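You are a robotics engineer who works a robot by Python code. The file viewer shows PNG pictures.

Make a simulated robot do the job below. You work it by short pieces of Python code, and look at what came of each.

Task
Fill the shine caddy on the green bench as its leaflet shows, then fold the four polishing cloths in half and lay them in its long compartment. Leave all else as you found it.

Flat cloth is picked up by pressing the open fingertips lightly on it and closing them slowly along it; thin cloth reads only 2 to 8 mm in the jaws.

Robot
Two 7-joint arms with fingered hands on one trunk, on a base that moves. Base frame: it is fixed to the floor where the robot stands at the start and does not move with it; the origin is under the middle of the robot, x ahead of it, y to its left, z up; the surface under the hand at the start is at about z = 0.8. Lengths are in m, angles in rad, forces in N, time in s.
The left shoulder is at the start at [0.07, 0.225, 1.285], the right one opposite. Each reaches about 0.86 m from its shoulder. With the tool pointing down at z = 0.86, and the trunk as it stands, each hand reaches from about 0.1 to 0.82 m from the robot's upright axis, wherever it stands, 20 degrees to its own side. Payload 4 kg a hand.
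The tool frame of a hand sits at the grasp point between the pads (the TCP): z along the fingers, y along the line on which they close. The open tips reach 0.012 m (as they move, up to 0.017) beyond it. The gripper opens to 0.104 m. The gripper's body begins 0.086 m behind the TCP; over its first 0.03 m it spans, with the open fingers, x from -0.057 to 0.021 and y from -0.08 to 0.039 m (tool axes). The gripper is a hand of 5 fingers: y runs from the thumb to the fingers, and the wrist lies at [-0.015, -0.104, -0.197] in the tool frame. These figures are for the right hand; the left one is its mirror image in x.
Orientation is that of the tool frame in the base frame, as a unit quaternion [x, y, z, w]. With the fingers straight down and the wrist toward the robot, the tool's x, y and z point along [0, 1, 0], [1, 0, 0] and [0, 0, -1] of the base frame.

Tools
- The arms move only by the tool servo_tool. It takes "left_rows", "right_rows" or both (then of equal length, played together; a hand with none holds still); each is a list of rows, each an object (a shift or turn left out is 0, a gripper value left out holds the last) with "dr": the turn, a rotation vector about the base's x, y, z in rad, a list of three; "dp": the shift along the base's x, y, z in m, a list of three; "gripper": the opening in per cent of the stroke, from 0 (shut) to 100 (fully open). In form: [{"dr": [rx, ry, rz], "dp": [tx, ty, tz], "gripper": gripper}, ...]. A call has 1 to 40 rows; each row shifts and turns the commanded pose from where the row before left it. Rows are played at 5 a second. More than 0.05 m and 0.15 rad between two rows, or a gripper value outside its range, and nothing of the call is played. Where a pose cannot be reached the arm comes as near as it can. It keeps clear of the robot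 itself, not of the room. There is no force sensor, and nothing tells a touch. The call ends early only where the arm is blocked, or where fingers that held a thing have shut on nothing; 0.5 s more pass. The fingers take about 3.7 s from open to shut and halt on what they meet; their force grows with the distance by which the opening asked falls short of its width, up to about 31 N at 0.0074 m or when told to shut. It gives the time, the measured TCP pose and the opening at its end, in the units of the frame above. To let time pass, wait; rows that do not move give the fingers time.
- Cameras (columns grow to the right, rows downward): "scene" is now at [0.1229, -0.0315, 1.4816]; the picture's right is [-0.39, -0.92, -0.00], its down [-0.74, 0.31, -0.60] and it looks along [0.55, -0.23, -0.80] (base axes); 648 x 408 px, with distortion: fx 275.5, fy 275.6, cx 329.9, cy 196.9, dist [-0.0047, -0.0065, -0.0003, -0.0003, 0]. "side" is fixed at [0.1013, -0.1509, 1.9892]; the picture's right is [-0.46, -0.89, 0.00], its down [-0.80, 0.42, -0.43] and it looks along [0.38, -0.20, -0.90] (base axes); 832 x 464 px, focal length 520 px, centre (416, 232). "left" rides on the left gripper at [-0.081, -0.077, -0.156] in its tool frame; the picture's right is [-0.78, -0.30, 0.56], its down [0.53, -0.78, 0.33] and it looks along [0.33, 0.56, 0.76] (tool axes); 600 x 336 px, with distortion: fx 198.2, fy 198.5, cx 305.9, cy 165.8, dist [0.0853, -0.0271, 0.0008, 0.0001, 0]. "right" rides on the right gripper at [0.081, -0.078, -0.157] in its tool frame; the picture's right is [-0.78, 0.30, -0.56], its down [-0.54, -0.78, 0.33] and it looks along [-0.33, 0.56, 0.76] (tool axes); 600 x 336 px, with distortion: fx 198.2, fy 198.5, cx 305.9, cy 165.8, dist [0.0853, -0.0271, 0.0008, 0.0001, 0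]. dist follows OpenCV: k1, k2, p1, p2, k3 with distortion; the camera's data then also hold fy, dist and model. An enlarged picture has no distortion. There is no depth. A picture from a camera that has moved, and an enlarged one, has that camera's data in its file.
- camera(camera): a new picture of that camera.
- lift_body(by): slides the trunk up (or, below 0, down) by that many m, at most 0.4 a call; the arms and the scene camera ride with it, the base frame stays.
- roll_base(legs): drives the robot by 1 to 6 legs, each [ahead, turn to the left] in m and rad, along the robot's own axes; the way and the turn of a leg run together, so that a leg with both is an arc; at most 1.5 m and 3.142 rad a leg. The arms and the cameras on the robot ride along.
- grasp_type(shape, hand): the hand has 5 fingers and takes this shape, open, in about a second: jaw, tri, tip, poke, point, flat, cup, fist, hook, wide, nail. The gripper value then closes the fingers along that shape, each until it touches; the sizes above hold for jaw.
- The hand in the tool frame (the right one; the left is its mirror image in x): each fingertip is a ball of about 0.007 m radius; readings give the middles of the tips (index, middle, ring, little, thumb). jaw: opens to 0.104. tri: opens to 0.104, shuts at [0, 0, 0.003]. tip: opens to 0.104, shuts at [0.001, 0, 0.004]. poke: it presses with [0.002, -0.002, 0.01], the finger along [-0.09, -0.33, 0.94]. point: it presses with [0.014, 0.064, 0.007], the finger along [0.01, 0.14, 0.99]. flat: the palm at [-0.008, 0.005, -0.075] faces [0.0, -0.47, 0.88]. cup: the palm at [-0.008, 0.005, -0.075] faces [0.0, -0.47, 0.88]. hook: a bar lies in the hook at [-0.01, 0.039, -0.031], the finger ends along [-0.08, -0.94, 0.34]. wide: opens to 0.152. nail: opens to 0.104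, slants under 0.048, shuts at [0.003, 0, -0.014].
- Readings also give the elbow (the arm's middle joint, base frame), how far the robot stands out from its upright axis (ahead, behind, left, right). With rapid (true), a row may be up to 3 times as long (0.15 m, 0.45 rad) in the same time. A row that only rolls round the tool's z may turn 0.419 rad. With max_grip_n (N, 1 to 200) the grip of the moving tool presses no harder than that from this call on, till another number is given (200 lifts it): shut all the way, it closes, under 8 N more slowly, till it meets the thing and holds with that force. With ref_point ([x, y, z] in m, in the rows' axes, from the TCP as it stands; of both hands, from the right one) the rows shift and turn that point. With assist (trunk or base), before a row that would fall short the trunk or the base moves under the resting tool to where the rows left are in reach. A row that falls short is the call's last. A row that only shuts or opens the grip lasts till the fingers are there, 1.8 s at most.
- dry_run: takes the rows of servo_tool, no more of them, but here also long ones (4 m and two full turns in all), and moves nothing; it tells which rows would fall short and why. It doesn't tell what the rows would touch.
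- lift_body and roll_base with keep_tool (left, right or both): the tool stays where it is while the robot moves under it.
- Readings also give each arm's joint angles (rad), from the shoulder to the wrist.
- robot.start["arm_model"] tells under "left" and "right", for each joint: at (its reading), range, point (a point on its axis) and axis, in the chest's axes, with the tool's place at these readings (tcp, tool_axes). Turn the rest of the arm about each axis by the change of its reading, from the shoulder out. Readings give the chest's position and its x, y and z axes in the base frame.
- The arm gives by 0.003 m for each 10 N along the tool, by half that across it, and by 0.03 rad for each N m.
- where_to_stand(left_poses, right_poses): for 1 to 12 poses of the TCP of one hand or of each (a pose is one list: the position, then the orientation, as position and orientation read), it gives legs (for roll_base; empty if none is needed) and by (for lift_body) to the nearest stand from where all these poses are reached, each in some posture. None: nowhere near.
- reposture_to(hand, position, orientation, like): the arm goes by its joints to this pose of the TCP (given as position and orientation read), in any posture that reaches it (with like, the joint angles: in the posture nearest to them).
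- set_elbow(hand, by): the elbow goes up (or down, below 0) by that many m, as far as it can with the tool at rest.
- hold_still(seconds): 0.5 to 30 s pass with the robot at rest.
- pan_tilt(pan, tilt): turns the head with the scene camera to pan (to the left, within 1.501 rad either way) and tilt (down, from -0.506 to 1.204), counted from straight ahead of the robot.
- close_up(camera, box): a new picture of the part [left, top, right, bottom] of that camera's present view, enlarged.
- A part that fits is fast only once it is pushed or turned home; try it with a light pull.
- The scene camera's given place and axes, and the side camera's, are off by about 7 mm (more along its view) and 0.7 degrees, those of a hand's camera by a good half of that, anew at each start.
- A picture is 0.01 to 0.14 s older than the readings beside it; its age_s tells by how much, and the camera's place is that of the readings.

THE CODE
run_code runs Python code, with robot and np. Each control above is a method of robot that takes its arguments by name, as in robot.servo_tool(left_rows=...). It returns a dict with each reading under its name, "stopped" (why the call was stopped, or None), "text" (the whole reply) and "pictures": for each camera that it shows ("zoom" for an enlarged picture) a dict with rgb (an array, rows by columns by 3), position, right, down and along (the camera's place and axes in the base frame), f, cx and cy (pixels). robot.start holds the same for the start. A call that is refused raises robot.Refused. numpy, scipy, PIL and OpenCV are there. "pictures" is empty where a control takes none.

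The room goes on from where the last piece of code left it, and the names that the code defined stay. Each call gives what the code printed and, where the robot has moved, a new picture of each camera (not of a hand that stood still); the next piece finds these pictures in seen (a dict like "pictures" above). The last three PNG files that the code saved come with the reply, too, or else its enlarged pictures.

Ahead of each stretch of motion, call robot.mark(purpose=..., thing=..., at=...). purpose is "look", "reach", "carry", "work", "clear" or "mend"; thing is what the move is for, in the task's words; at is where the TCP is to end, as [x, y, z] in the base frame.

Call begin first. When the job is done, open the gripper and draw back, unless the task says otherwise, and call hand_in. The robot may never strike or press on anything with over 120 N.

Request:
begin()

```text
The code runs in /workdir/runs/start0.
t: 0.0
left_position: [0.4998, -0.0964, 1.0375]
left_orientation: [0.707, 0.707, 0.0, 0.0]
left_gripper_width: 0.1037
left_shape: jaw
left_fingertips: [[-0.0066, 0.0583, 0.0031], [0.0112, 0.0587, 0.0036], [0.0283, 0.0593, 0.0001], [0.0435, 0.0573, -0.0189], [-0.0001, -0.0589, 0.0018]]
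left_joint angles: [1.297, 0.068, -1.45, 1.714, 0.661, -1.705, 1.524]
left_elbow: [0.389, 0.227, 1.198]
right_position: [0.1898, -0.5876, 1.019]
right_orientation: [0.708, 0.707, 0.001, -0.001]
right_gripper_width: 0.1037
right_shape: jaw
right_fingertips: [[0.0052, 0.0583, 0.0034], [-0.0113, 0.0587, 0.0045], [-0.0281, 0.0585, 0.0005], [-0.0434, 0.0566, -0.019], [0.0009, -0.0592, 0.0016]]
right_joint angles: [-0.71, 0.518, 1.389, 1.984, 1.37, -1.58, -0.62]
right_elbow: [-0.108, -0.406, 1.073]
trunk travel left (down, up): [-0.78, 0.16]
robot x, y, heading: [0.0009, 0.0009, -0.001]
stands out: [0.58, 0.27, 0.31, 0.65]
chest position: [0.0001, -0.0006, 1.2851]
chest axes: [[1.0, 0.0, -0.0001], [0.0, 1.0, 0.0002], [0.0001, -0.0002, 1.0]]
head pan, tilt: [-0.401, 0.927]
at 0 s; pictures: scene, right, left, side
```

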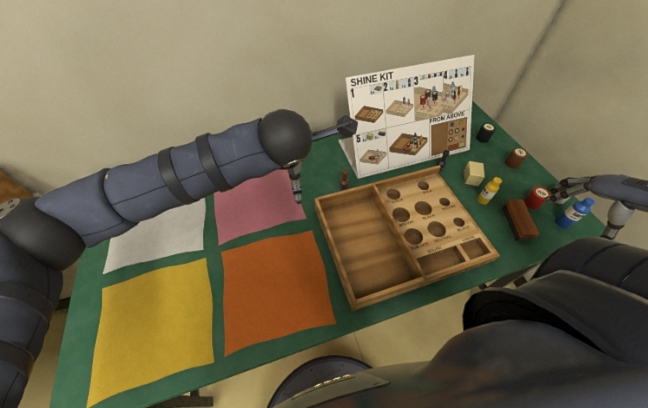

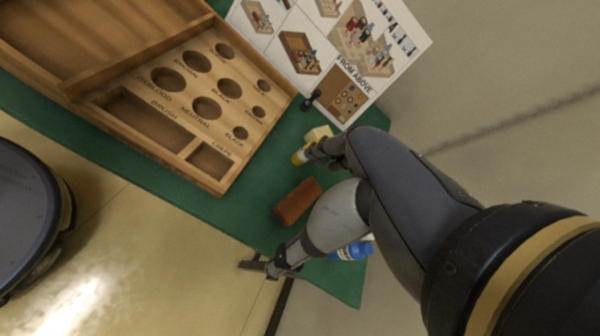

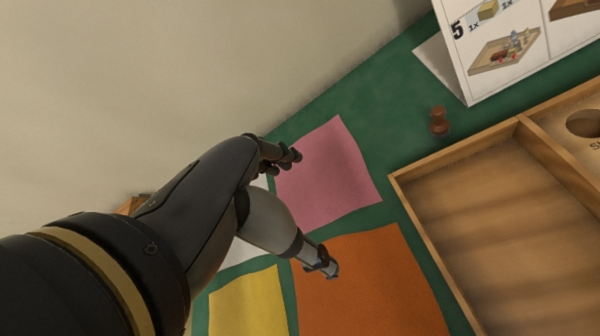

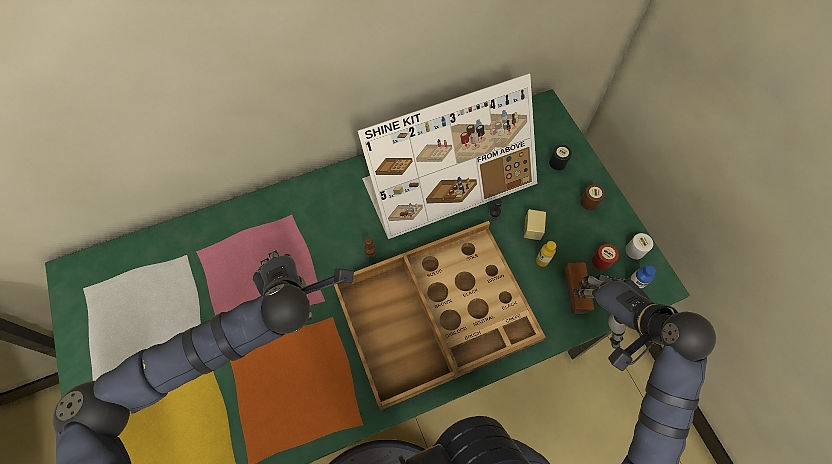

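```python
from PIL import Image
import cv2
def save(p,name,scale=1):
    im=Image.fromarray(p['rgb'] if isinstance(p,dict) else p)
    if scale!=1: im=im.resize((int(im.width*scale),int(im.height*scale)),Image.LANCZOS)
    im.save(name)
r=robot.close_up(camera='side',box=[350,65,550,245]); save(r['pictures']['zoom'],'a.png'); print(r['text'], r['pictures']['zoom']['rgb'].shape)
r=robot.close_up(camera='scene',box=[335,45,485,185]); save(r['pictures']['zoom'],'b.png')
r=robot.close_up(camera='side',box=[480,130,690,330]); save(r['pictures']['zoom'],'c.png')
print(robot.start.keys())
print({k:v for k,v in r['pictures']['zoom'].items() if k!='rgb'})
print({k:v for k,v in robot.start['pictures']['scene'].items() if k!='rgb'})
```

```text
2.58 times; it has an f, cx and cy of its own (464, 832, 3)
dict_keys(['stopped', 'text', 't', 'left_position', 'left_orientation', 'left_gripper_width', 'left_shape', 'left_fingertips', 'left_joint angles', 'left_elbow', 'right_position', 'right_orientation', 'right_gripper_width', 'right_shape', 'right_fingertips', 'right_joint angles', 'right_elbow', 'trunk travel left (down, up)', 'robot x, y, heading', 'stands out', 'chest position', 'chest axes', 'head pan, tilt', 'pictures', 'arm_model'])
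{'position': array([ 0.1013, -0.1509,  1.9892]), 'right': array([-0.4621, -0.8868,  0.    ]), 'down': array([-0.8004,  0.417 , -0.4306]), 'along': array([ 0.3819, -0.199 , -0.9025]), 'f': 1206.6, 'cx': 23.9, 'cy': 236.6, 'age_s': 0.042}
{'position': array([ 0.1229, -0.0315,  1.4816]), 'right': array([-3.901e-01, -9.208e-01, -1.000e-04]), 'down': array([-0.736 ,  0.3119, -0.6008]), 'along': array([ 0.5533, -0.2343, -0.7994]), 'f': 275.5, 'cx': 329.9, 'cy': 196.9, 'fy': 275.6, 'dist': array([-0.0047, -0.0065, -0.0003, -0.0003,  0.    ]), 'model': 'radial', 'age_s': 0.05}
at 0 s; pictures: a.png, b.png, c.png
```

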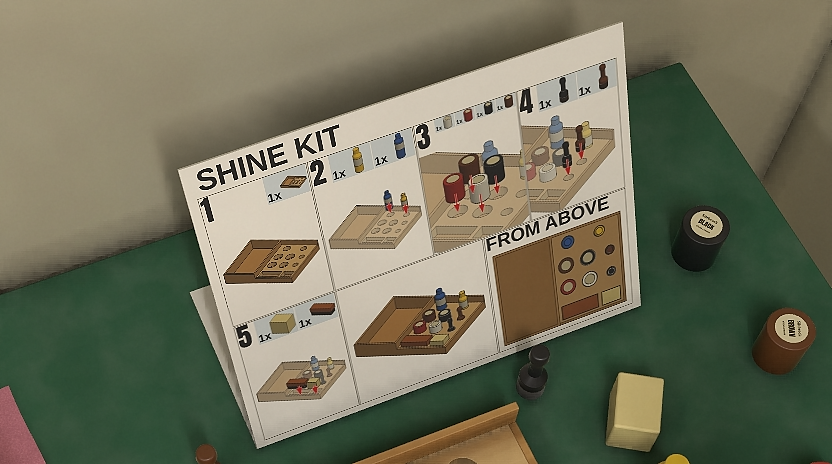

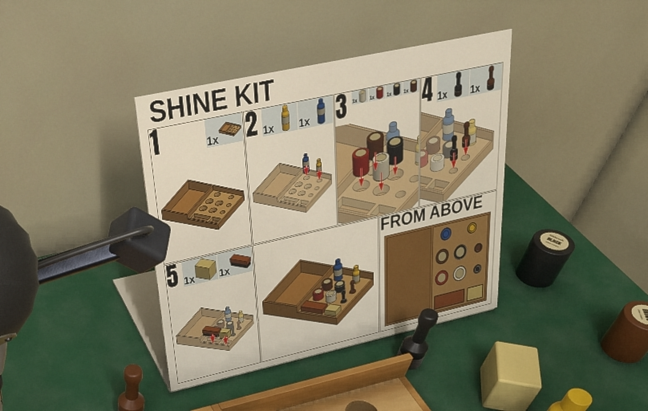

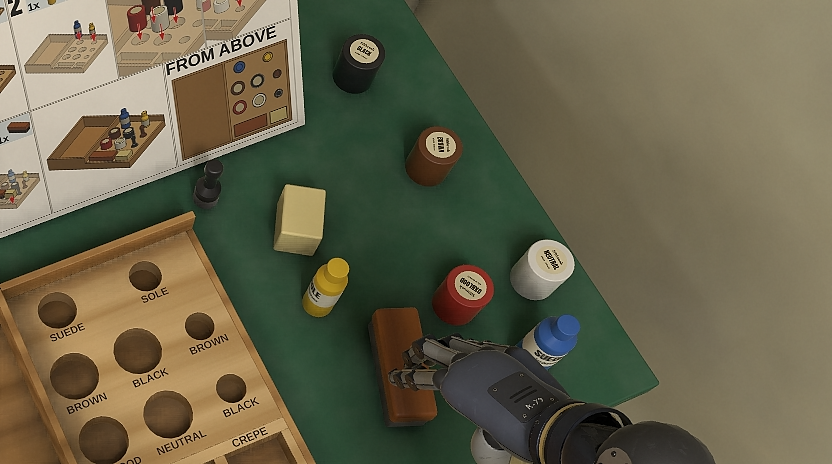

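```python
r=robot.close_up(camera='side',box=[440,85,540,165]); save(r['pictures']['zoom'],'a.png')
r=robot.close_up(camera='side',box=[465,135,545,205]); save(r['pictures']['zoom'],'b.png')
r=robot.close_up(camera='side',box=[325,215,555,415]); save(r['pictures']['zoom'],'c.png')
```

```text
at 0 s; pictures: a.png, b.png, c.png
```

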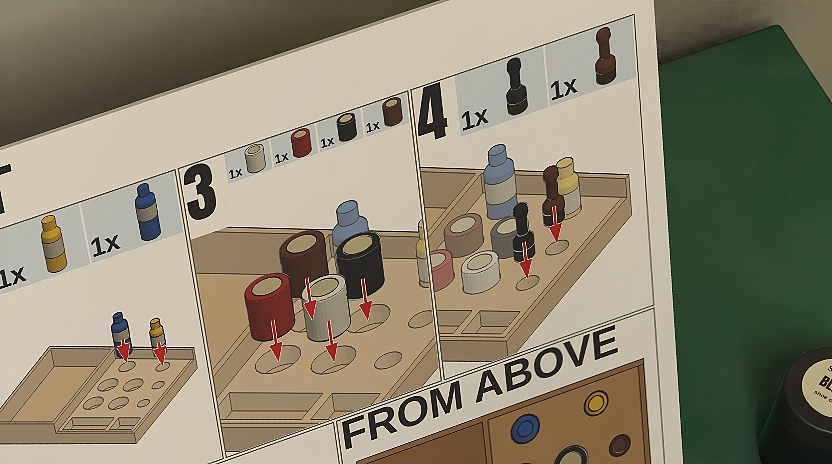

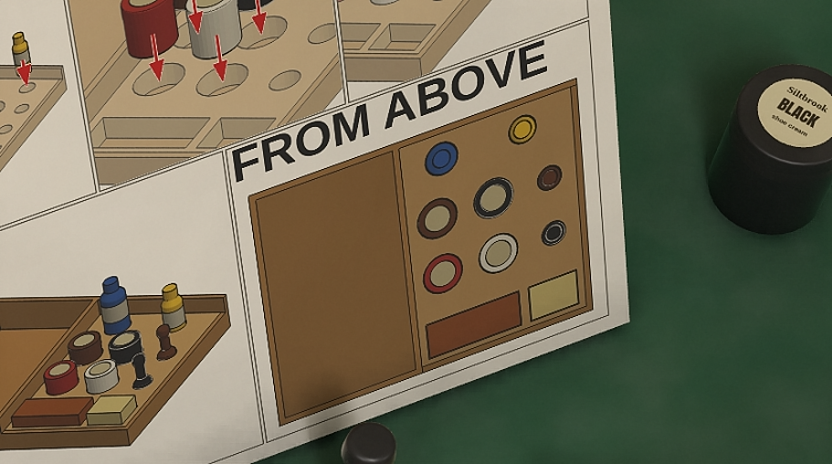

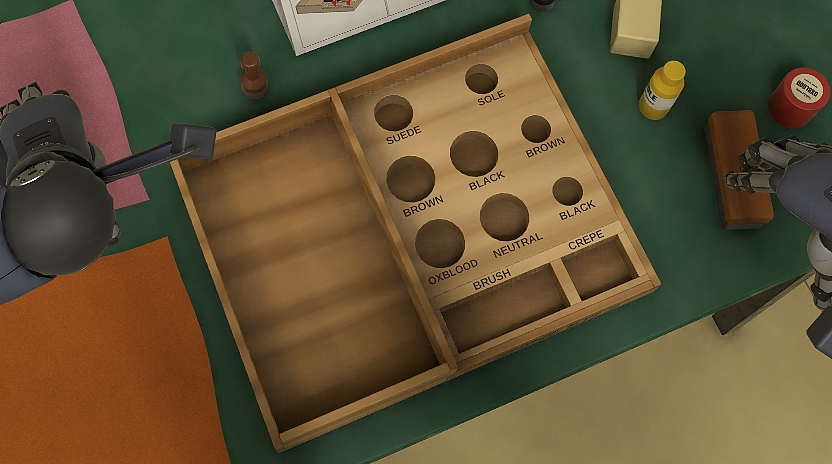

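```python
r=robot.close_up(camera='side',box=[365,110,465,185]); save(r['pictures']['zoom'],'a.png')
r=robot.close_up(camera='side',box=[375,165,490,240]); save(r['pictures']['zoom'],'b.png')
r=robot.close_up(camera='scene',box=[440,110,610,250]); save(r['pictures']['zoom'],'c.png')
```

```text
at 0 s; pictures: a.png, b.png, c.png
```

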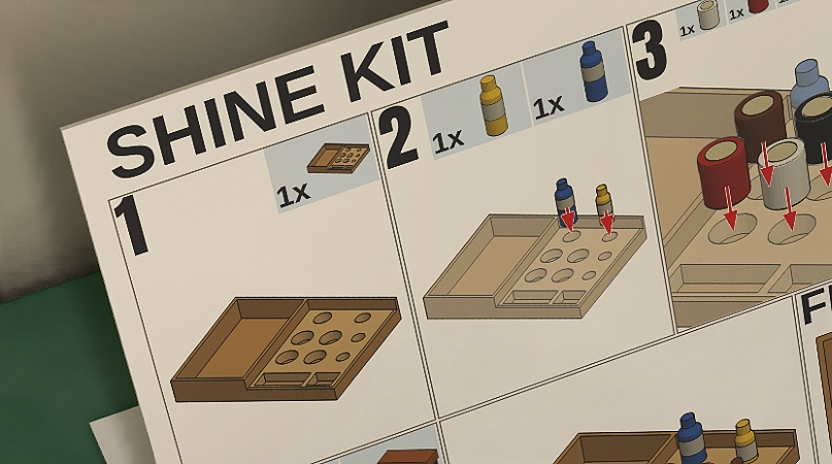

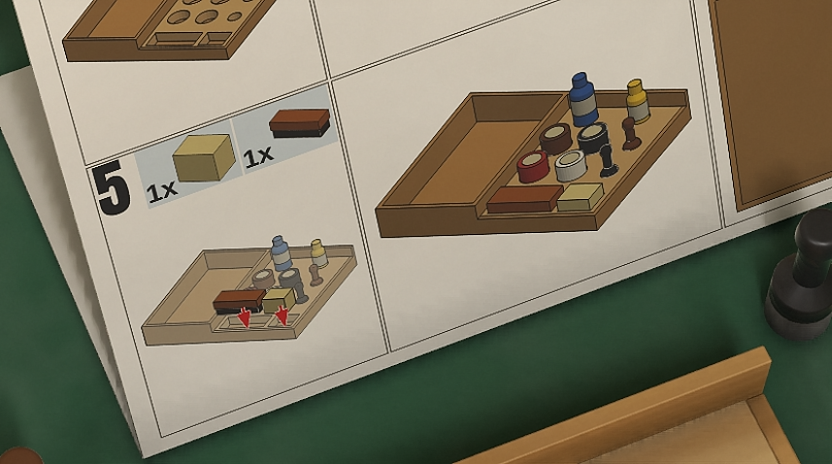

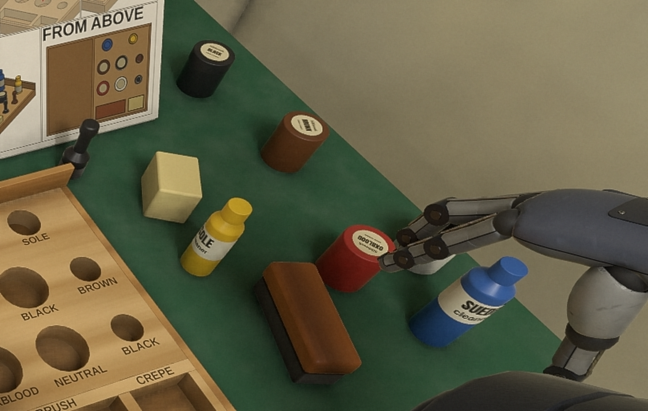

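```python
from scipy.spatial.transform import Rotation as Rot
from scipy.optimize import least_squares
np.set_printoptions(precision=4,suppress=True,linewidth=150)
def camR(p): return np.array([p['right'],p['down'],p['along']],float)
def nrm(p,u,v):
    if 'dist' in p and p['dist'] is not None:
        K=np.array([[p['f'],0,p['cx']],[0,p.get('fy',p['f']),p['cy']],[0,0,1.]])
        return cv2.undistortPoints(np.array([[[u,v]]],float),K,np.array(p['dist'],float))[0,0]
    return np.array([(u-p['cx'])/p['f'],(v-p['cy'])/p.get('fy',p['f'])])
def ray(p,u,v):
    x,y=nrm(p,u,v); d=np.array([x,y,1.])@camR(p); return np.array(p['position'],float),d/np.linalg.norm(d)
def onz(p,u,v,z):
    o,d=ray(p,u,v); return o+d*(z-o[2])/d[2]
def proj(p,X):
    X=np.atleast_2d(np.array(X,float)); c=(X-p['position'])@camR(p).T
    K=np.array([[p['f'],0,p['cx']],[0,p.get('fy',p['f']),p['cy']],[0,0,1.]])
    d=np.array(p['dist'],float) if 'dist' in p else np.zeros(5)
    return cv2.projectPoints(c.reshape(-1,1,3),np.zeros(3),np.zeros(3),K,d)[0].reshape(-1,2)
def tri(*obs):
    A=np.zeros((3,3));b=np.zeros(3);R=[]
    for p,u,v in obs:
        o,d=ray(p,u,v);M=np.eye(3)-np.outer(d,d);A+=M;b+=M@o;R.append((o,M))
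    X=np.linalg.solve(A,b); return X,[round(float(np.linalg.norm(M@(X-o))),4) for o,M in R]
def zoom(cam,box):
    return robot.close_up(camera=cam,box=[int(b) for b in box])['pictures']['zoom']
S0=robot.start['pictures']
Z={}
Z['side_c']=zoom('side',[325,215,555,415])
Z['scene_c']=zoom('scene',[305,155,505,315]); save(Z['scene_c'],'a.png')
Z['right_c']=zoom('right',[40,0,340,200]); save(Z['right_c'],'b.png')
Z['left_c']=zoom('left',[370,50,600,230]); save(Z['left_c'],'c.png')
for k,v in Z.items(): print(k,v['rgb'].shape,v['f'],v['cx'],v['cy'],v['position'])
print(robot.start['arm_model'])
```

```text
side_c (464, 832, 3) 1206.6 360.3 39.4 [ 0.1013 -0.1509  1.9892]
scene_c (411, 648, 3) 703.2 130.8 107.1 [ 0.1229 -0.0315  1.4816]
right_c (332, 600, 3) 341.3 488.2 273.3 [ 0.1126 -0.5062  1.176 ]
left_c (332, 600, 3) 375.3 19.7 212.5 [ 0.423  -0.1768  1.193 ]
{'left': {'at': [1.29695, 0.06737, -1.45019, 1.71444, 0.66096, -1.70484, 1.52297], 'range': [[-1.15192, 2.96706], [-0.40143, 2.56563], [-2.56563, 2.56563], [0.03491, 2.51327], [-2.86234, 2.86234], [-2.00713, 2.00713], [-3.00197, 3.00197]], 'point': [[0.0698, 0.1553, 0.0], [0.0698, 0.2253, 0.0], [0.1649, 0.2319, -0.0267], [0.3888, 0.2276, -0.087], [0.4039, 0.1279, -0.0786], [0.3951, -0.0807, -0.0501], [0.4282, -0.0807, -0.094]], 'axis': [[0.0, -1.0, 0.0002], [0.2703, 0.0002, 0.9628], [-0.9606, -0.0672, 0.2697], [-0.2606, -0.1202, -0.9579], [0.0417, 0.9899, -0.1355], [-0.7978, -0.0487, -0.601], [-0.6017, -0.0003, 0.7987]], 'slides': [False, False, False, False, False, False, False], 'tcp': [0.4996, -0.0957, -0.2473], 'tool_axes': [[-0.0008, 1.0, -0.0003], [1.0, 0.0008, -0.0002], [-0.0002, -0.0003, -1.0]]}, 'right': {'at': [-0.71017, 0.51854, 1.38893, 1.98514, 1.37061, -1.579, -0.61977], 'range': [[-1.15192, 2.96706], [-0.40143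, 2.56563], [-2.56563, 2.56563], [0.03491, 2.51327], [-2.86234, 2.86234], [-2.00713, 2.00713], [-3.00197, 3.00197]], 'point': [[0.0698, -0.1547, 0.0001], [0.0698, -0.2247, 0.0001], [0.0138, -0.2738, -0.0651], [-0.1079, -0.4054, -0.2122], [-0.0507, -0.4791, -0.173], [0.0851, -0.6019, -0.0685], [0.1182, -0.6019, -0.1124]], 'axis': [[0.0, -1.0, 0.0002], [-0.7584, 0.0001, 0.6518], [-0.5661, -0.4958, -0.6586], [-0.6875, -0.1569, 0.7091], [0.6443, -0.5823, 0.4958], [-0.4651, -0.8129, -0.3504], [0.6018, -0.0001, -0.7987]], 'slides': [False, False, False, False, False, False, False], 'tcp': [0.1896, -0.5868, -0.2657], 'tool_axes': [[0.0015, 1.0, 0.001], [1.0, -0.0015, -0.0001], [-0.0001, 0.001, -1.0]]}}
at 0 s; pictures: a.png, b.png, c.png
```

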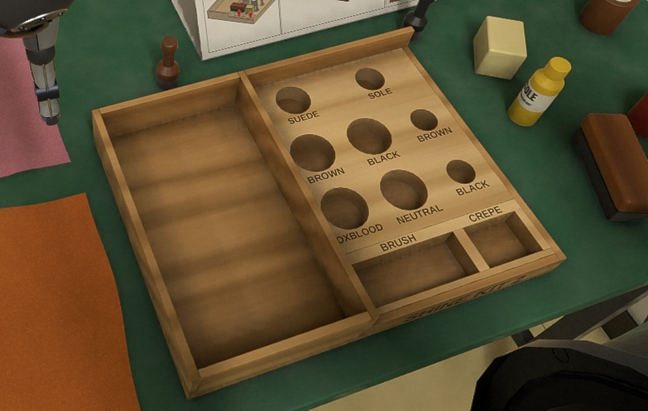

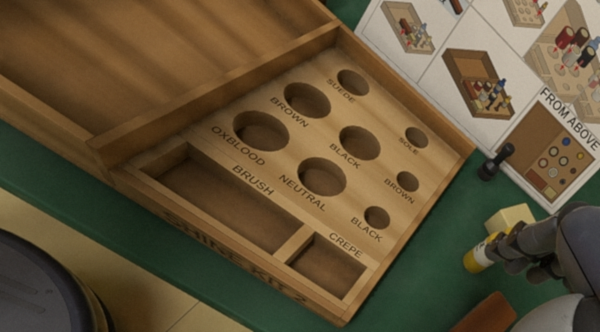

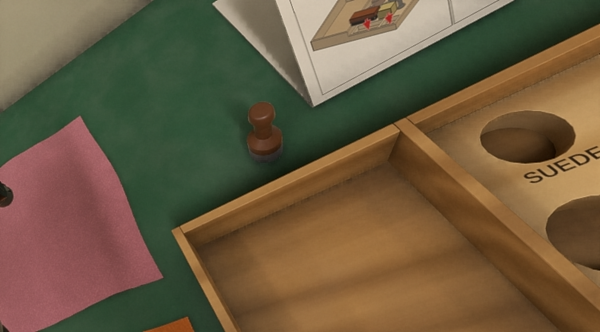

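```python
pts={
'suede':dict(side_c=(393.5,112.5),scene_c=(293,100.5),right_c=(352.5,82.5),left_c=(528,137)),
'sole':dict(side_c=(481.5,79),scene_c=(370,79),right_c=(416,137)),
'brownJ':dict(side_c=(410.5,179),scene_c=(312.5,153),right_c=(307,100)),
'blackJ':dict(side_c=(474,153.5),scene_c=(369,136),right_c=(359.5,143)),
'oxJ':dict(side_c=(440,243),scene_c=(344.5,208.5),right_c=(261,131)),
'neuJ':dict(side_c=(504.5,217),scene_c=(403.5,190),right_c=(322,177)),
'brownD':dict(side_c=(536,129),scene_c=(424,119.5),right_c=(407.5,181.5)),
'blackD':dict(side_c=(567.5,191),scene_c=(460.5,172),right_c=(377,217)),
'cFL':dict(scene_c=(92.5,111),left_c=(172,231)),
'cFR':dict(side_c=(529.5,15),scene_c=(412,26),right_c=(476,146)),
'cNR':dict(side_c=(660.5,286),scene_c=(566,258),right_c=(343,326)),
'leafL':dict(side_c=(297,54),scene_c=(203,59),left_c=(313,106)),
'daubB':dict(side_c=(250,61),scene_c=(169,44),left_c=(261,110)),
'pink':dict(side_c=(149,199),scene_c=(70,162),left_c=(162,277)),
'orange':dict(side_c=(168,237),scene_c=(85,193),left_c=(188,317)),
}
for k,o in pts.items():
    print(k,*tri(*[(Z[c],*uv) for c,uv in o.items()]))
```

```text
suede [ 0.501  -0.3914  0.8299] [0.0067, 0.0094, 0.0088, 0.0074]
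sole [ 0.4889 -0.4915  0.8373] [0.0041, 0.0072, 0.0101]
brownJ [ 0.4262 -0.375   0.8374] [0.0032, 0.0069, 0.0095]
blackJ [ 0.4209 -0.4444  0.8371] [0.0035, 0.0072, 0.0098]
oxJ [ 0.3549 -0.3695  0.8379] [0.0029, 0.0065, 0.0089]
neuJ [ 0.3491 -0.4385  0.838 ] [0.0028, 0.0067, 0.0087]
brownD [ 0.4154 -0.5136  0.8376] [0.0033, 0.0074, 0.0094]
blackD [ 0.3436 -0.507   0.8392] [0.0031, 0.0064, 0.0081]
cFL [ 0.5393 -0.1637  0.8969] [0.001, 0.001]
cFR [ 0.5213 -0.564   0.8643] [0.0043, 0.0083, 0.0105]
cNR [ 0.2202 -0.5359  0.843 ] [0.002, 0.0085, 0.0096]
leafL [ 0.6197 -0.3377  0.8042] [0.0057, 0.0072, 0.0114]
daubB [ 0.6024 -0.2803  0.8784] [0.0055, 0.0045, 0.0087]
pink [ 0.5319 -0.133   0.8298] [0.0041, 0.0014, 0.0031]
orange [ 0.4902 -0.1345  0.8264] [0.0038, 0.0008, 0.0032]
at 0 s; pictures: none, as the robot has not moved
```

```python
def ortho(p,z,xr=(0.05,0.85),yr=(-1.0,0.6),res=0.0015,grid=0.1):
    xs=np.arange(xr[1],xr[0],-res); ys=np.arange(yr[1],yr[0],-res)
    X,Y=np.meshgrid(xs,ys,indexing='ij')
    P=np.stack([X,Y,np.full_like(X,z)],-1).reshape(-1,3)
    uv=proj(p,P).reshape(len(xs),len(ys),2).astype(np.float32)
    im=cv2.remap(p['rgb'],uv[...,0],uv[...,1],cv2.INTER_CUBIC)
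    if grid:
        ov=im.copy()
        for gx in np.arange(np.ceil(xr[0]/grid)*grid,xr[1],grid):
            r=int(round((xr[1]-gx)/res)); cv2.line(ov,(0,r),(ov.shape[1],r),(255,255,255),1); cv2.putText(im,'%.2f'%gx,(2,r-2),0,0.4,(0,255,255),1);cv2.putText(ov,'%.2f'%gx,(2,r-2),0,0.4,(0,255,255),1)
        for gy in np.arange(np.ceil(yr[0]/grid)*grid,yr[1],grid):
            c=int(round((yr[1]-gy)/res)); cv2.line(ov,(c,0),(c,ov.shape[0]),(255,255,255),1); cv2.putText(im,'%.2f'%gy,(c+2,12),0,0.4,(0,255,255),1);cv2.putText(ov,'%.2f'%gy,(c+2,12),0,0.4,(0,255,255),1)
        im=cv2.addWeighted(im,0.7,ov,0.3,0)
    return im
save(ortho(S0['side'],0.80),'a.png'); save(ortho(S0['scene'],0.80),'b.png')
```

```text
at 0 s; pictures: a.png, b.png
```

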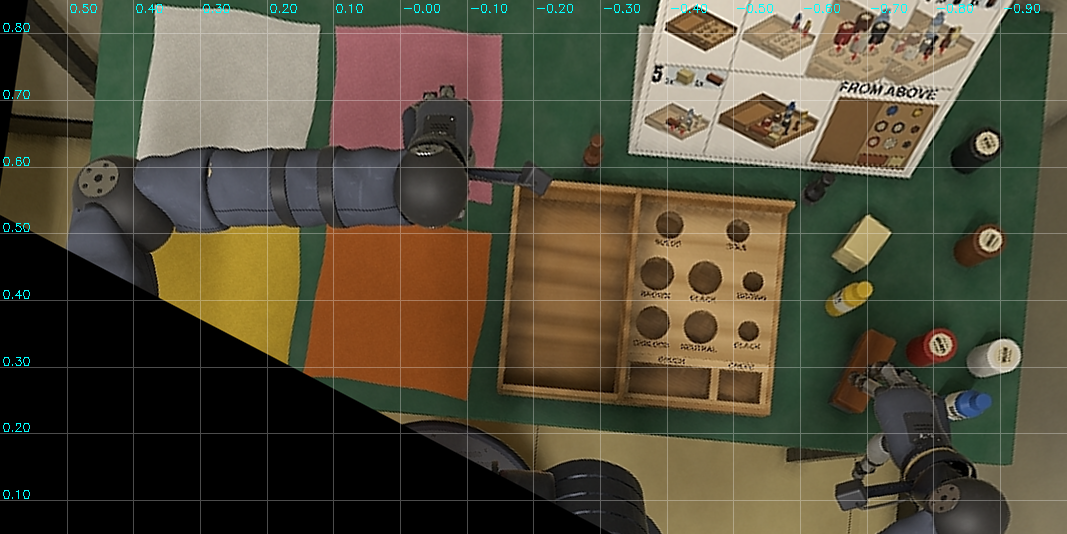

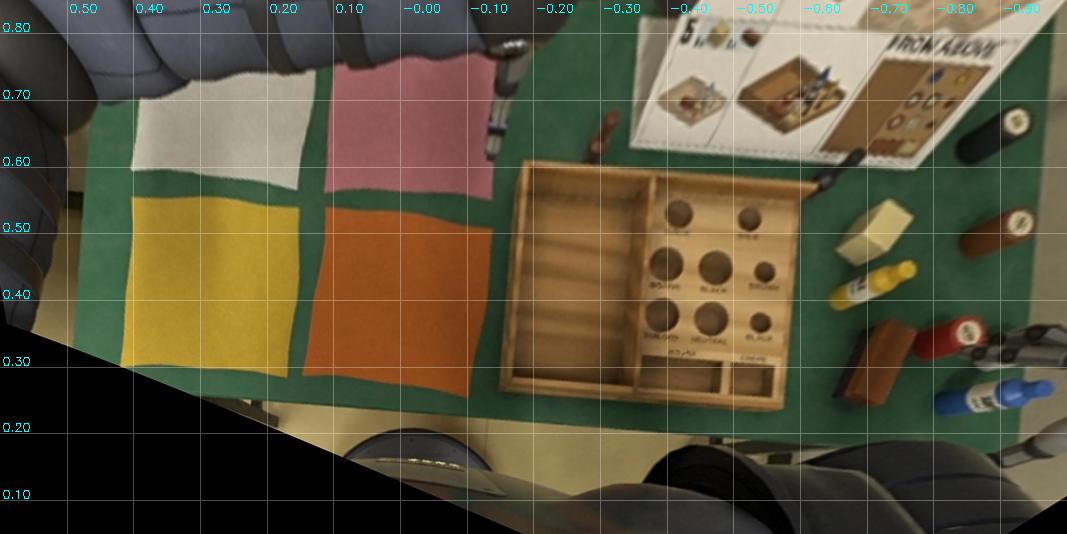

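```python
Z['r_floor']=zoom('right',[0,100,400,336]); save(Z['r_floor'],'a.png',1.4)
Z['s_floor']=zoom('scene',[100,250,560,408]); save(Z['s_floor'],'b.png',1.4)
Z['side_floor']=zoom('side',[300,280,832,464]); save(Z['side_floor'],'c.png')
def Rdown(yaw,tilt=0.0,roll=0.0):
    # tool y points to heading yaw; tilt>0 leans the fingers forward (toward tool y)
    R0=np.array([[0,1,0],[1,0,0],[0,0,-1.]]).T
    return Rot.from_euler('z',yaw)*Rot.from_matrix(R0)*Rot.from_euler('x',-tilt)*Rot.from_euler('y',roll)
def pose(p,R): return [float(v) for v in p]+[float(v) for v in R.as_quat()]
ps=[pose([0.60,-0.83,0.85],Rdown(-0.3)),pose([0.60,-0.83,0.95],Rdown(-0.3)),pose([0.25,-0.83,0.89],Rdown(0)),pose([0.5,-0.39,0.89],Rdown(0)),pose([0.28,-0.4,0.85],Rdown(0)),pose([0.6,-0.28,0.86],Rdown(0.3))]
print(robot.where_to_stand(right_poses=ps)['text'])
```

```text
legs: [[0.0, -0.983], [0.2704, 0.0], [0.0, 0.983]]
by: 0.0
at 0 s; pictures: scene, side, a.png, b.png, c.png
```

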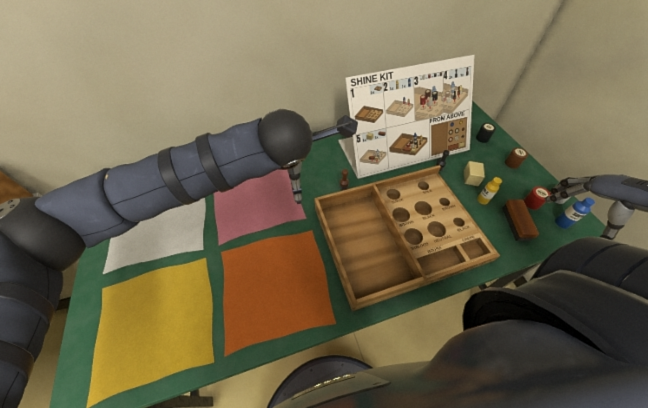

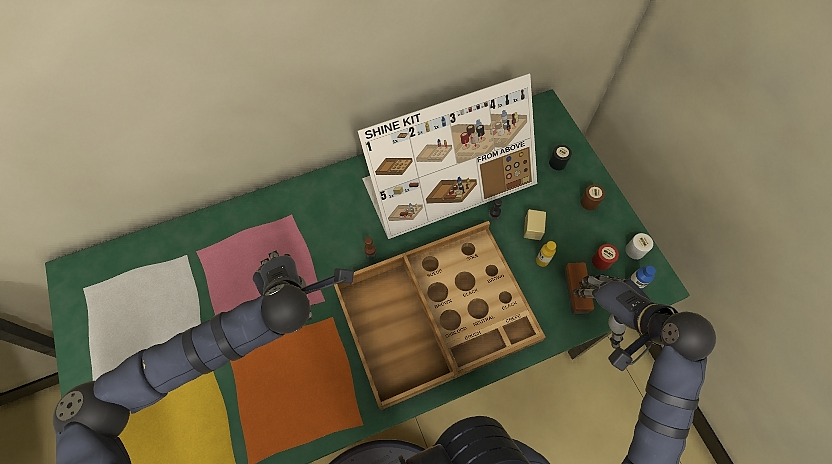

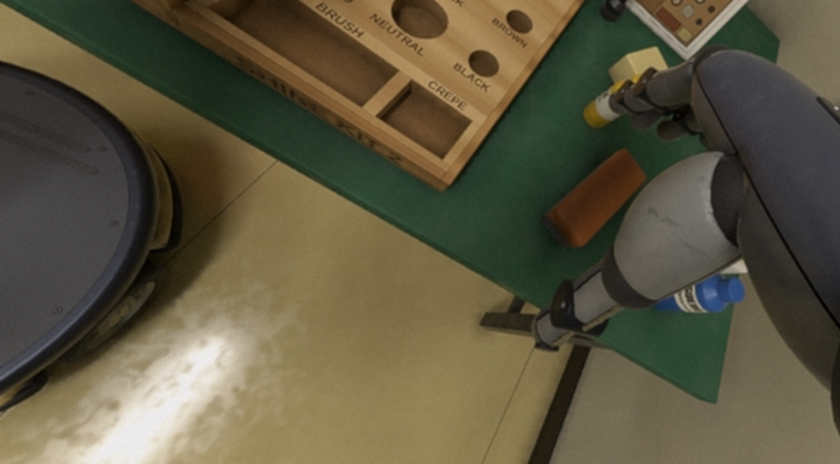

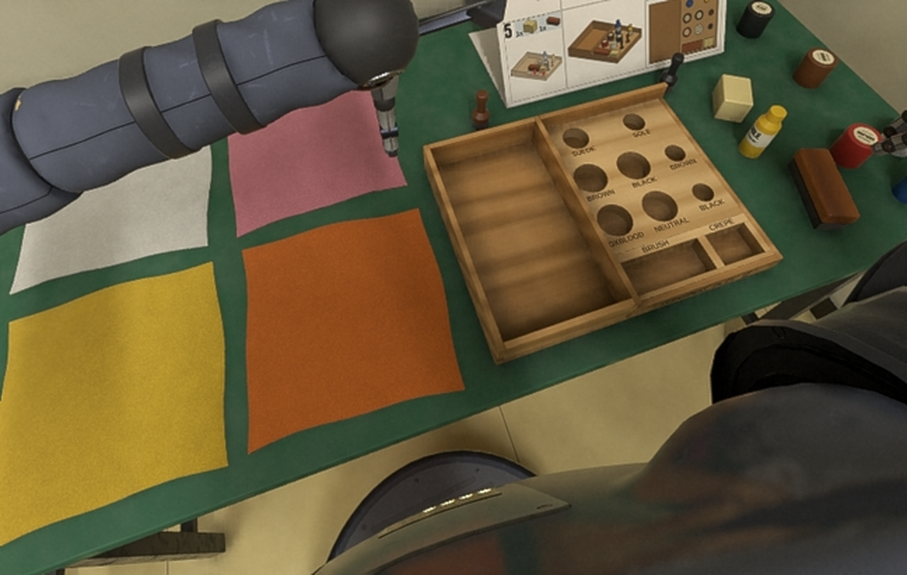

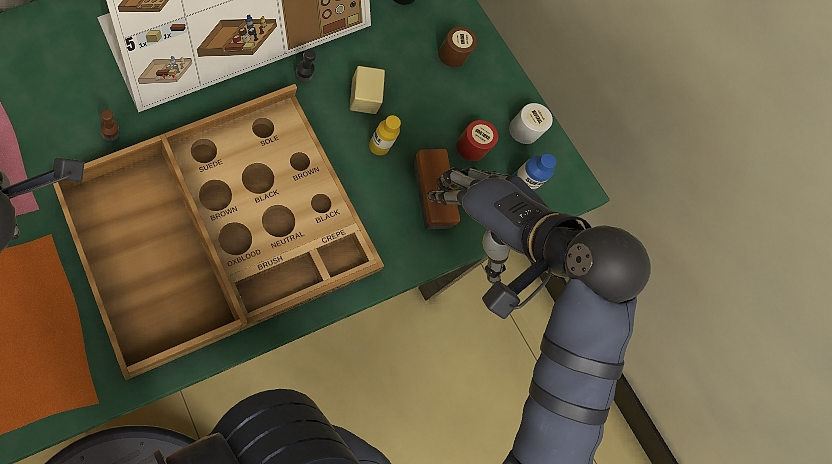

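```python
p=Z['side_floor']
print('foot',onz(p,425,298,0.03),onz(p,420,287,0.05),onz(p,482,262,0.03))
print('skirt',onz(p,615,385,0),onz(p,660,464,0))
print('bench',onz(p,609,201,.8),onz(p,0,463,.8))
p=Z['s_floor']
print('foot L',onz(p,224/1.4,552/1.4,0.03),onz(p,224/1.4,533/1.4,0.03),onz(p,10/1.4,565/1.4,0.03))
p=Z['r_floor']
print('foot R',onz(p,482/1.4,320/1.4,0.03),onz(p,560/1.4,330/1.4,0.03), 'skirt',onz(p,527/1.4,464/1.4,0),onz(p,572/1.4,350/1.4,0))
p=S0['side']
print('corners',[onz(p,*uv,0.8) for uv in [(46,263),(553,89),(689,295)]])
print('wall corner',onz(p,590,130,0.0),onz(p,650,0,1.0))
m=robot.start['arm_model']
```

```text
foot [ 0.1983 -0.8587  0.03  ] [ 0.2244 -0.8559  0.05  ] [ 0.2062 -1.0323  0.03  ]
skirt [-0.1702 -1.1452  0.    ] [-0.3476 -1.1228  0.    ]
bench [ 0.1521 -0.9152  0.8   ] [0.2415 0.0494 0.8   ]
foot L [0.3039 0.429  0.03  ] [0.3378 0.424  0.03  ] [0.4597 0.8534 0.03  ]
foot R [ 0.1973 -0.8524  0.03  ] [ 0.2497 -1.0768  0.03  ] skirt [-0.0562 -1.1286  0.    ] [ 0.2179 -1.1508  0.    ]
corners [array([0.9507, 0.4343, 0.8   ]), array([ 0.8297, -0.9809,  0.8   ]), array([ 0.1541, -0.9157,  0.8   ])]
wall corner [ 1.0357 -1.5551  0.    ] [ 0.8407 -1.2425  1.    ]
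at 0 s; pictures: none, as the robot has not moved
```

```python
import time
SZ={'side':(832,464),'scene':(648,408),'left':(600,336),'right':(600,336)}
def mosaic(cam,box=None,s=4):
    W,H=SZ[cam]
    if box is None: box=[0,0,W,H]
    tw,th=W/s,H/s
    nx=max(1,int(np.ceil((box[2]-box[0]-tw)/(tw*0.88)))+1); ny=max(1,int(np.ceil((box[3]-box[1]-th)/(th*0.85)))+1)
    xs=np.linspace(box[0],max(box[0],box[2]-tw),nx); ys=np.linspace(box[1],max(box[1],box[3]-th),ny)
    T=[zoom(cam,[x,y,min(W,x+tw),min(H,y+th)]) for y in ys for x in xs]
    f=float(np.median([t['f'] for t in T]))
    x0=min((-t['cx'])/t['f'] for t in T);x1=max((t['rgb'].shape[1]-t['cx'])/t['f'] for t in T)
    y0=min((-t['cy'])/t['f'] for t in T);y1=max((t['rgb'].shape[0]-t['cy'])/t['f'] for t in T)
    cx,cy=-x0*f,-y0*f;w,h=int((x1-x0)*f),int((y1-y0)*f)
    acc=np.zeros((h,w,3),np.float32);wt=np.zeros((h,w),np.float32)
    for t in T:
        k=f/t['f'];M=np.array([[k,0,cx-k*t['cx']],[0,k,cy-k*t['cy']]])
        hh,ww=t['rgb'].shape[:2]
        m=np.minimum.outer(np.minimum(np.arange(hh),np.arange(hh)[::-1]),np.minimum(np.arange(ww),np.arange(ww)[::-1])).astype(np.float32).clip(0,20)
        mw=cv2.warpAffine(m,M,(w,h));acc+=cv2.warpAffine(t['rgb'].astype(np.float32),M,(w,h),flags=cv2.INTER_CUBIC)*mw[...,None];wt+=mw
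    o={k:T[0][k] for k in ('position','right','down','along')};o.update(rgb=(acc/np.maximum(wt,1e-6)[...,None]).clip(0,255).astype(np.uint8),f=f,cx=cx,cy=cy,cam=cam)
    return o
t0=time.time()
M={}
M['side0']=mosaic('side',[30,60,720,464]);print(time.time()-t0)
M['scene0']=mosaic('scene',[60,40,620,408]);print(time.time()-t0)
M['right0']=mosaic('right',[40,0,440,320],3);print(time.time()-t0)
M['left0']=mosaic('left',[190,0,600,336],3);print(time.time()-t0)
for k,v in M.items(): print(k,v['rgb'].shape,v['f'])
save(M['scene0'],'a.png',0.6);save(M['right0'],'b.png');save(M['left0'],'c.png')
```

```text
7.736182451248169
15.75332498550415
19.680766344070435
23.738601684570312
side0 (1616, 2760, 3) 2080.4
scene0 (1490, 2267, 3) 1083.1999999999998
right0 (938, 1185, 3) 605.6500000000001
left0 (987, 1219, 3) 601.15
at 0 s; pictures: a.png, b.png, c.png
```

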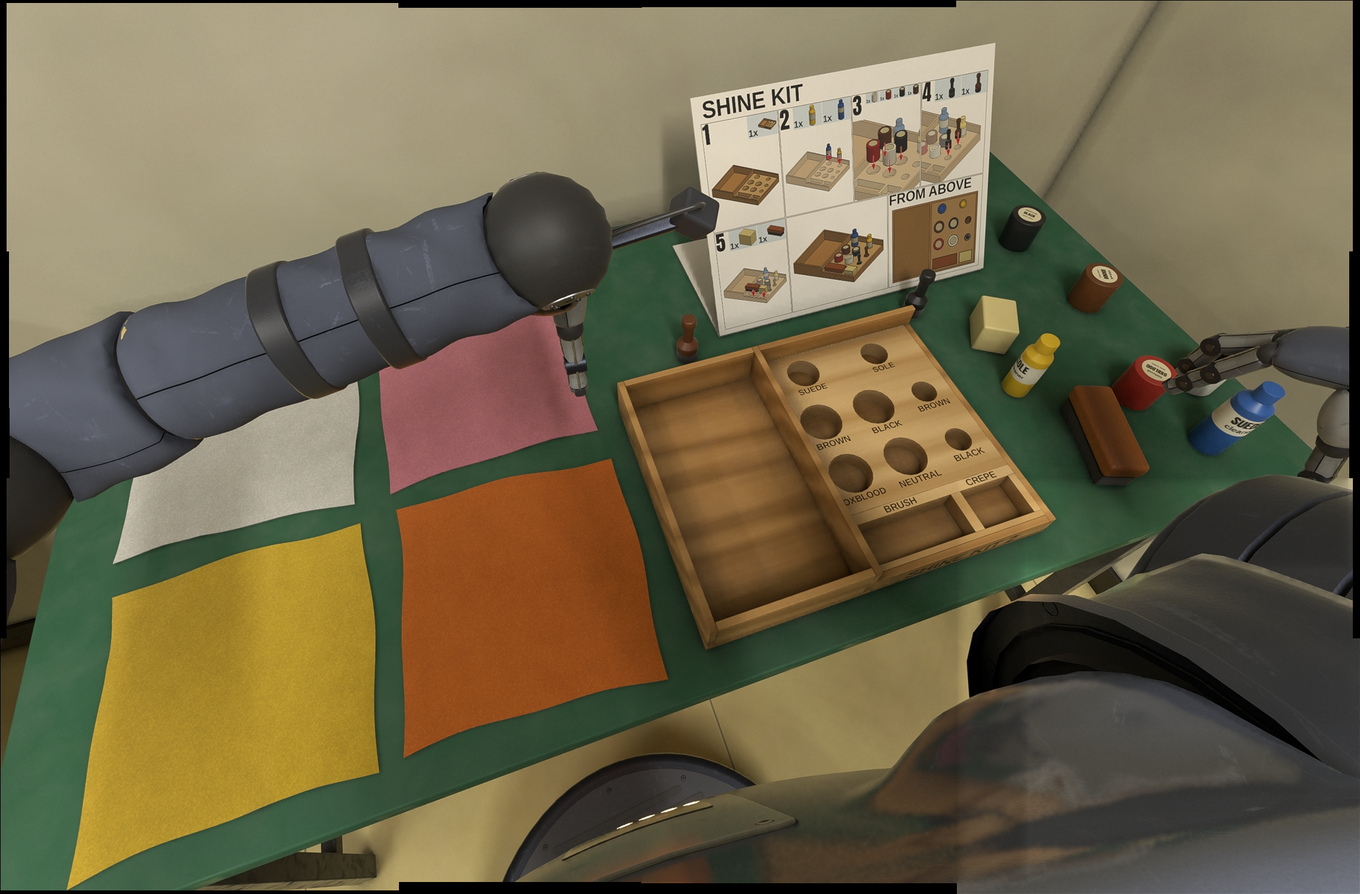

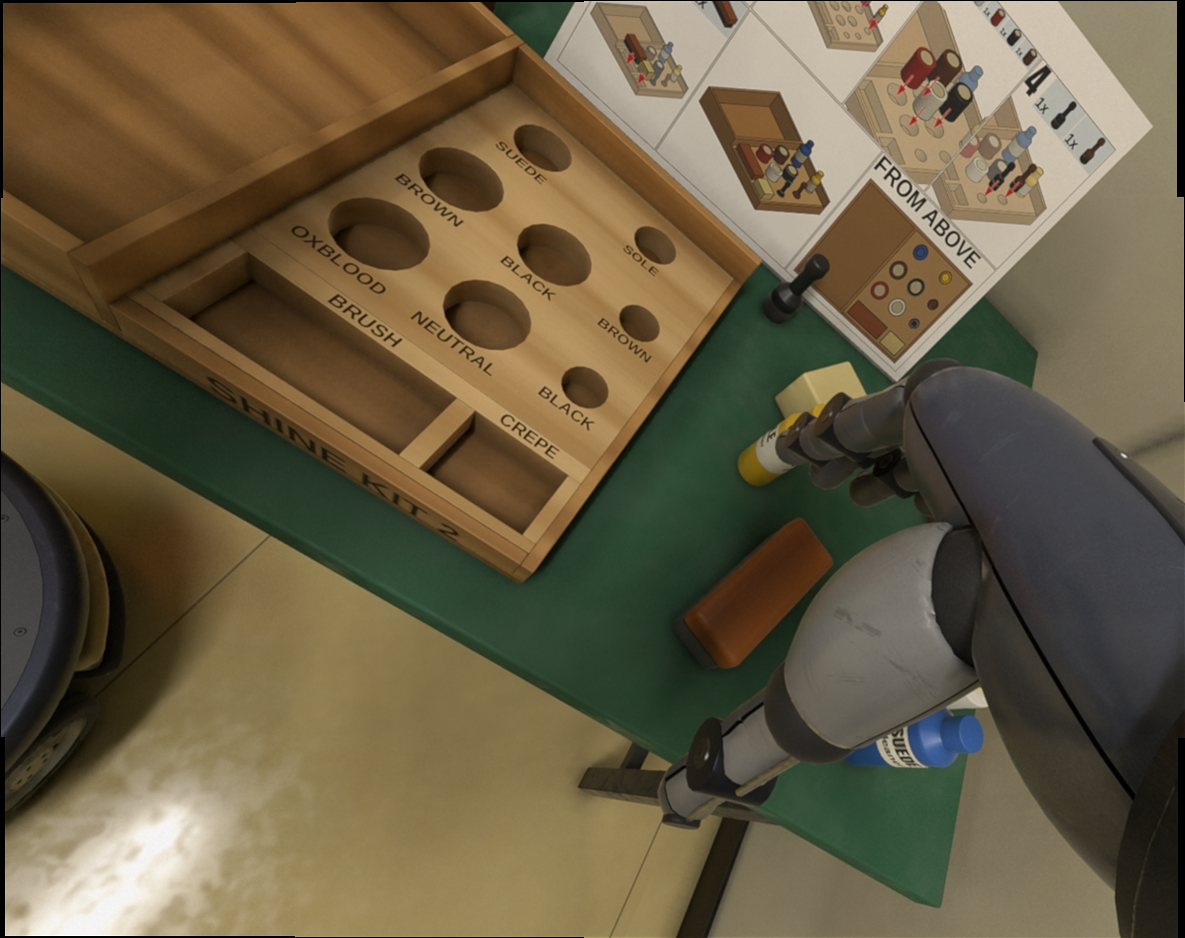

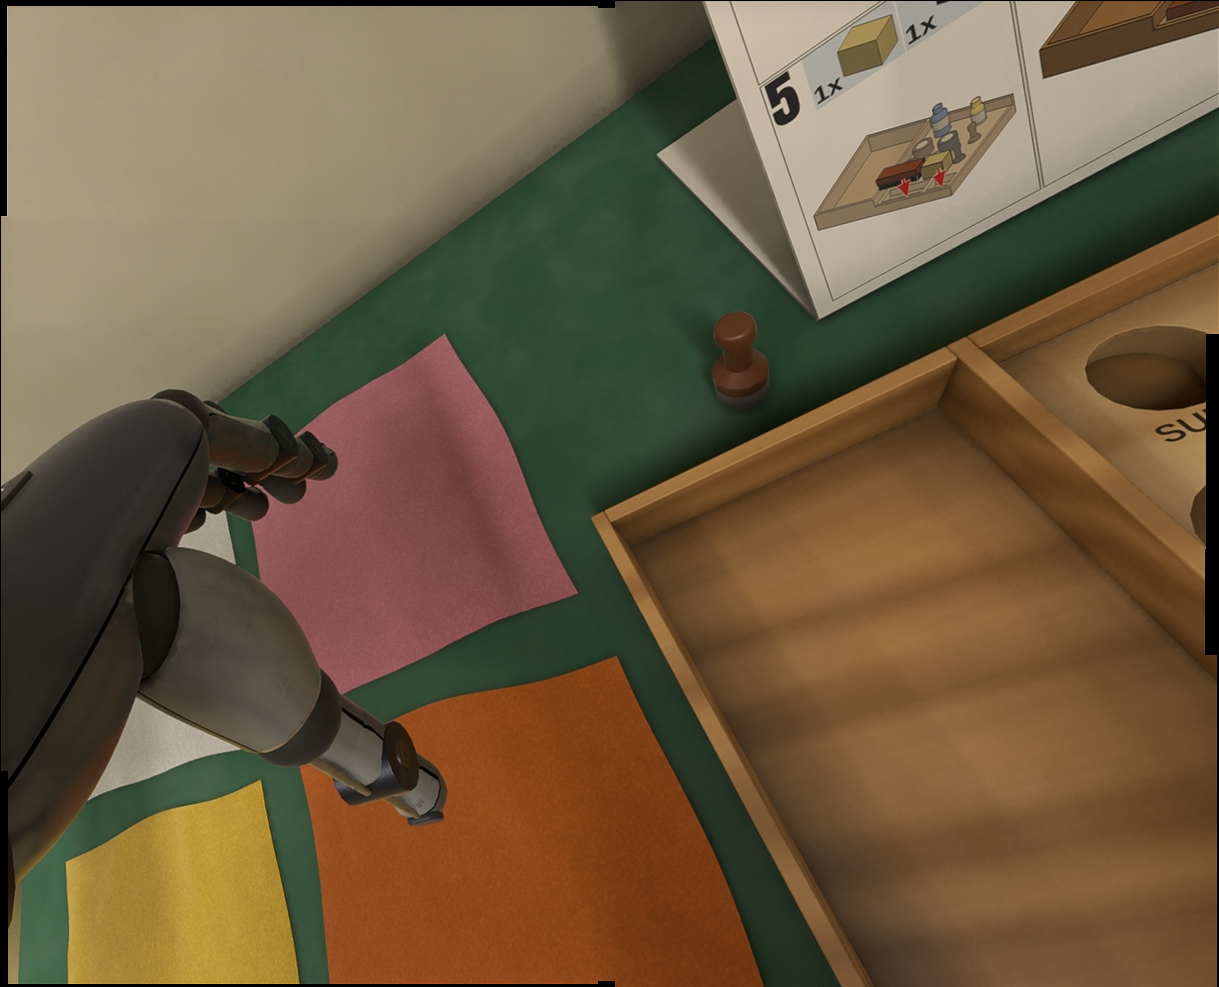

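```python
from scipy.ndimage import map_coordinates,gaussian_filter
def fit_hole(p,c,r,z,dr=0.004,show=None):
    g=gaussian_filter(p['rgb'].astype(np.float32).mean(2),0.8)
    c=np.array(c[:2],float); th=np.linspace(0,2*np.pi,120,endpoint=False); D=np.stack([np.cos(th),np.sin(th)],1)
    for it,w in enumerate([dr,dr*0.6,0.0015]):
        rs=np.arange(r-w,r+w,0.0001)
        P=c+rs[None,:,None]*D[:,None,:]; P3=np.concatenate([P,np.full(P.shape[:2]+(1,),z)],-1)
        uv=proj(p,P3.reshape(-1,3)); I=map_coordinates(g,[uv[:,1],uv[:,0]],order=1).reshape(len(th),-1)
        G=np.gradient(gaussian_filter(I,(0,1.5)),axis=1); k=G.argmax(1); E=c+rs[k][:,None]*D
        s=least_squares(lambda x:np.linalg.norm(E-x[:2],axis=1)-x[2],[*c,r],loss='cauchy',f_scale=0.0003)
        c=s.x[:2];r=s.x[2]
    return c,r,np.median(np.abs(s.fun)),proj(p,[*c,z])[0]
HR=dict(suede=0.02,sole=0.0165,brownJ=0.025,blackJ=0.025,oxJ=0.025,neuJ=0.025,brownD=0.015,blackD=0.015)
OBS={}
for zk,mk in [('side_c','side0'),('scene_c','scene0'),('right_c','right0')]:
    for h,r in HR.items():
        c=onz(Z[zk],*pts[h][zk],0.835)
        c,rr,e,uv=fit_hole(M[mk],c,r,0.835)
        OBS[(mk,h)]=uv; print(mk,h,c,round(rr,4),round(e,5))
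def sheet(items,name,w=25,k=4,cols=6):
    T=[]
    for lab,p,u,v in items:
        A=np.array([[k,0,k*(w-u)],[0,k,k*(w-v)]],float)
        t=cv2.warpAffine(p['rgb'],A,(2*w*k,2*w*k),flags=cv2.INTER_CUBIC).copy()
        c=w*k
        for a,b in [((c-25,c),(c-7,c)),((c+7,c),(c+25,c)),((c,c-25),(c,c-7)),((c,c+7),(c,c+25))]: cv2.line(t,a,b,(0,255,255),1)
        t[c,c]=(255,0,0)
        cv2.putText(t,lab,(2,12),0,0.42,(255,255,255),1); t[-1]=0;t[:,-1]=0;T.append(t)
    while len(T)%cols: T.append(np.zeros_like(T[0]))
    save(np.vstack([np.hstack(T[i:i+cols]) for i in range(0,len(T),cols)]),name)
save(M['side0'],'a.png',0.5)
```

```text
side0 suede [ 0.4997 -0.3969] 0.0201 0.0001
side0 sole [ 0.491  -0.4964] 0.0171 0.0001
side0 brownJ [ 0.429  -0.3786] 0.0246 0.0001
side0 blackJ [ 0.4229 -0.4482] 0.0246 0.0001
side0 oxJ [ 0.3573 -0.3723] 0.0245 0.0001
side0 neuJ [ 0.3513 -0.4419] 0.0246 0.0001
side0 brownD [ 0.4169 -0.5179] 0.0151 0.0001
side0 blackD [ 0.3452 -0.5115] 0.0152 0.0001
scene0 suede [ 0.5069 -0.3982] 0.0202 9e-05
scene0 sole [ 0.499  -0.4983] 0.0172 0.0001
scene0 brownJ [ 0.4357 -0.3802] 0.0246 0.0001
scene0 blackJ [ 0.4301 -0.4502] 0.0246 0.0001
scene0 oxJ [ 0.3636 -0.3742] 0.0246 0.0001
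scene0 neuJ [ 0.358  -0.4442] 0.0246 0.0001
scene0 brownD [ 0.4245 -0.5202] 0.0152 0.0001
scene0 blackD [ 0.3524 -0.5142] 0.0152 0.0001
right0 suede [ 0.4867 -0.3894] 0.0194 0.00015
right0 sole [ 0.4795 -0.4867] 0.0165 0.00019
right0 brownJ [ 0.4177 -0.3722] 0.0238 0.0001
right0 blackJ [ 0.4127 -0.4403] 0.0238 0.0001
right0 oxJ [ 0.3478 -0.3666] 0.0239 0.0001
right0 neuJ [ 0.3427 -0.4348] 0.0239 0.0001
right0 brownD [ 0.4075 -0.5086] 0.0146 0.0001
right0 blackD [ 0.3376 -0.5032] 0.0147 0.0001
at 0 s; pictures: a.png
```

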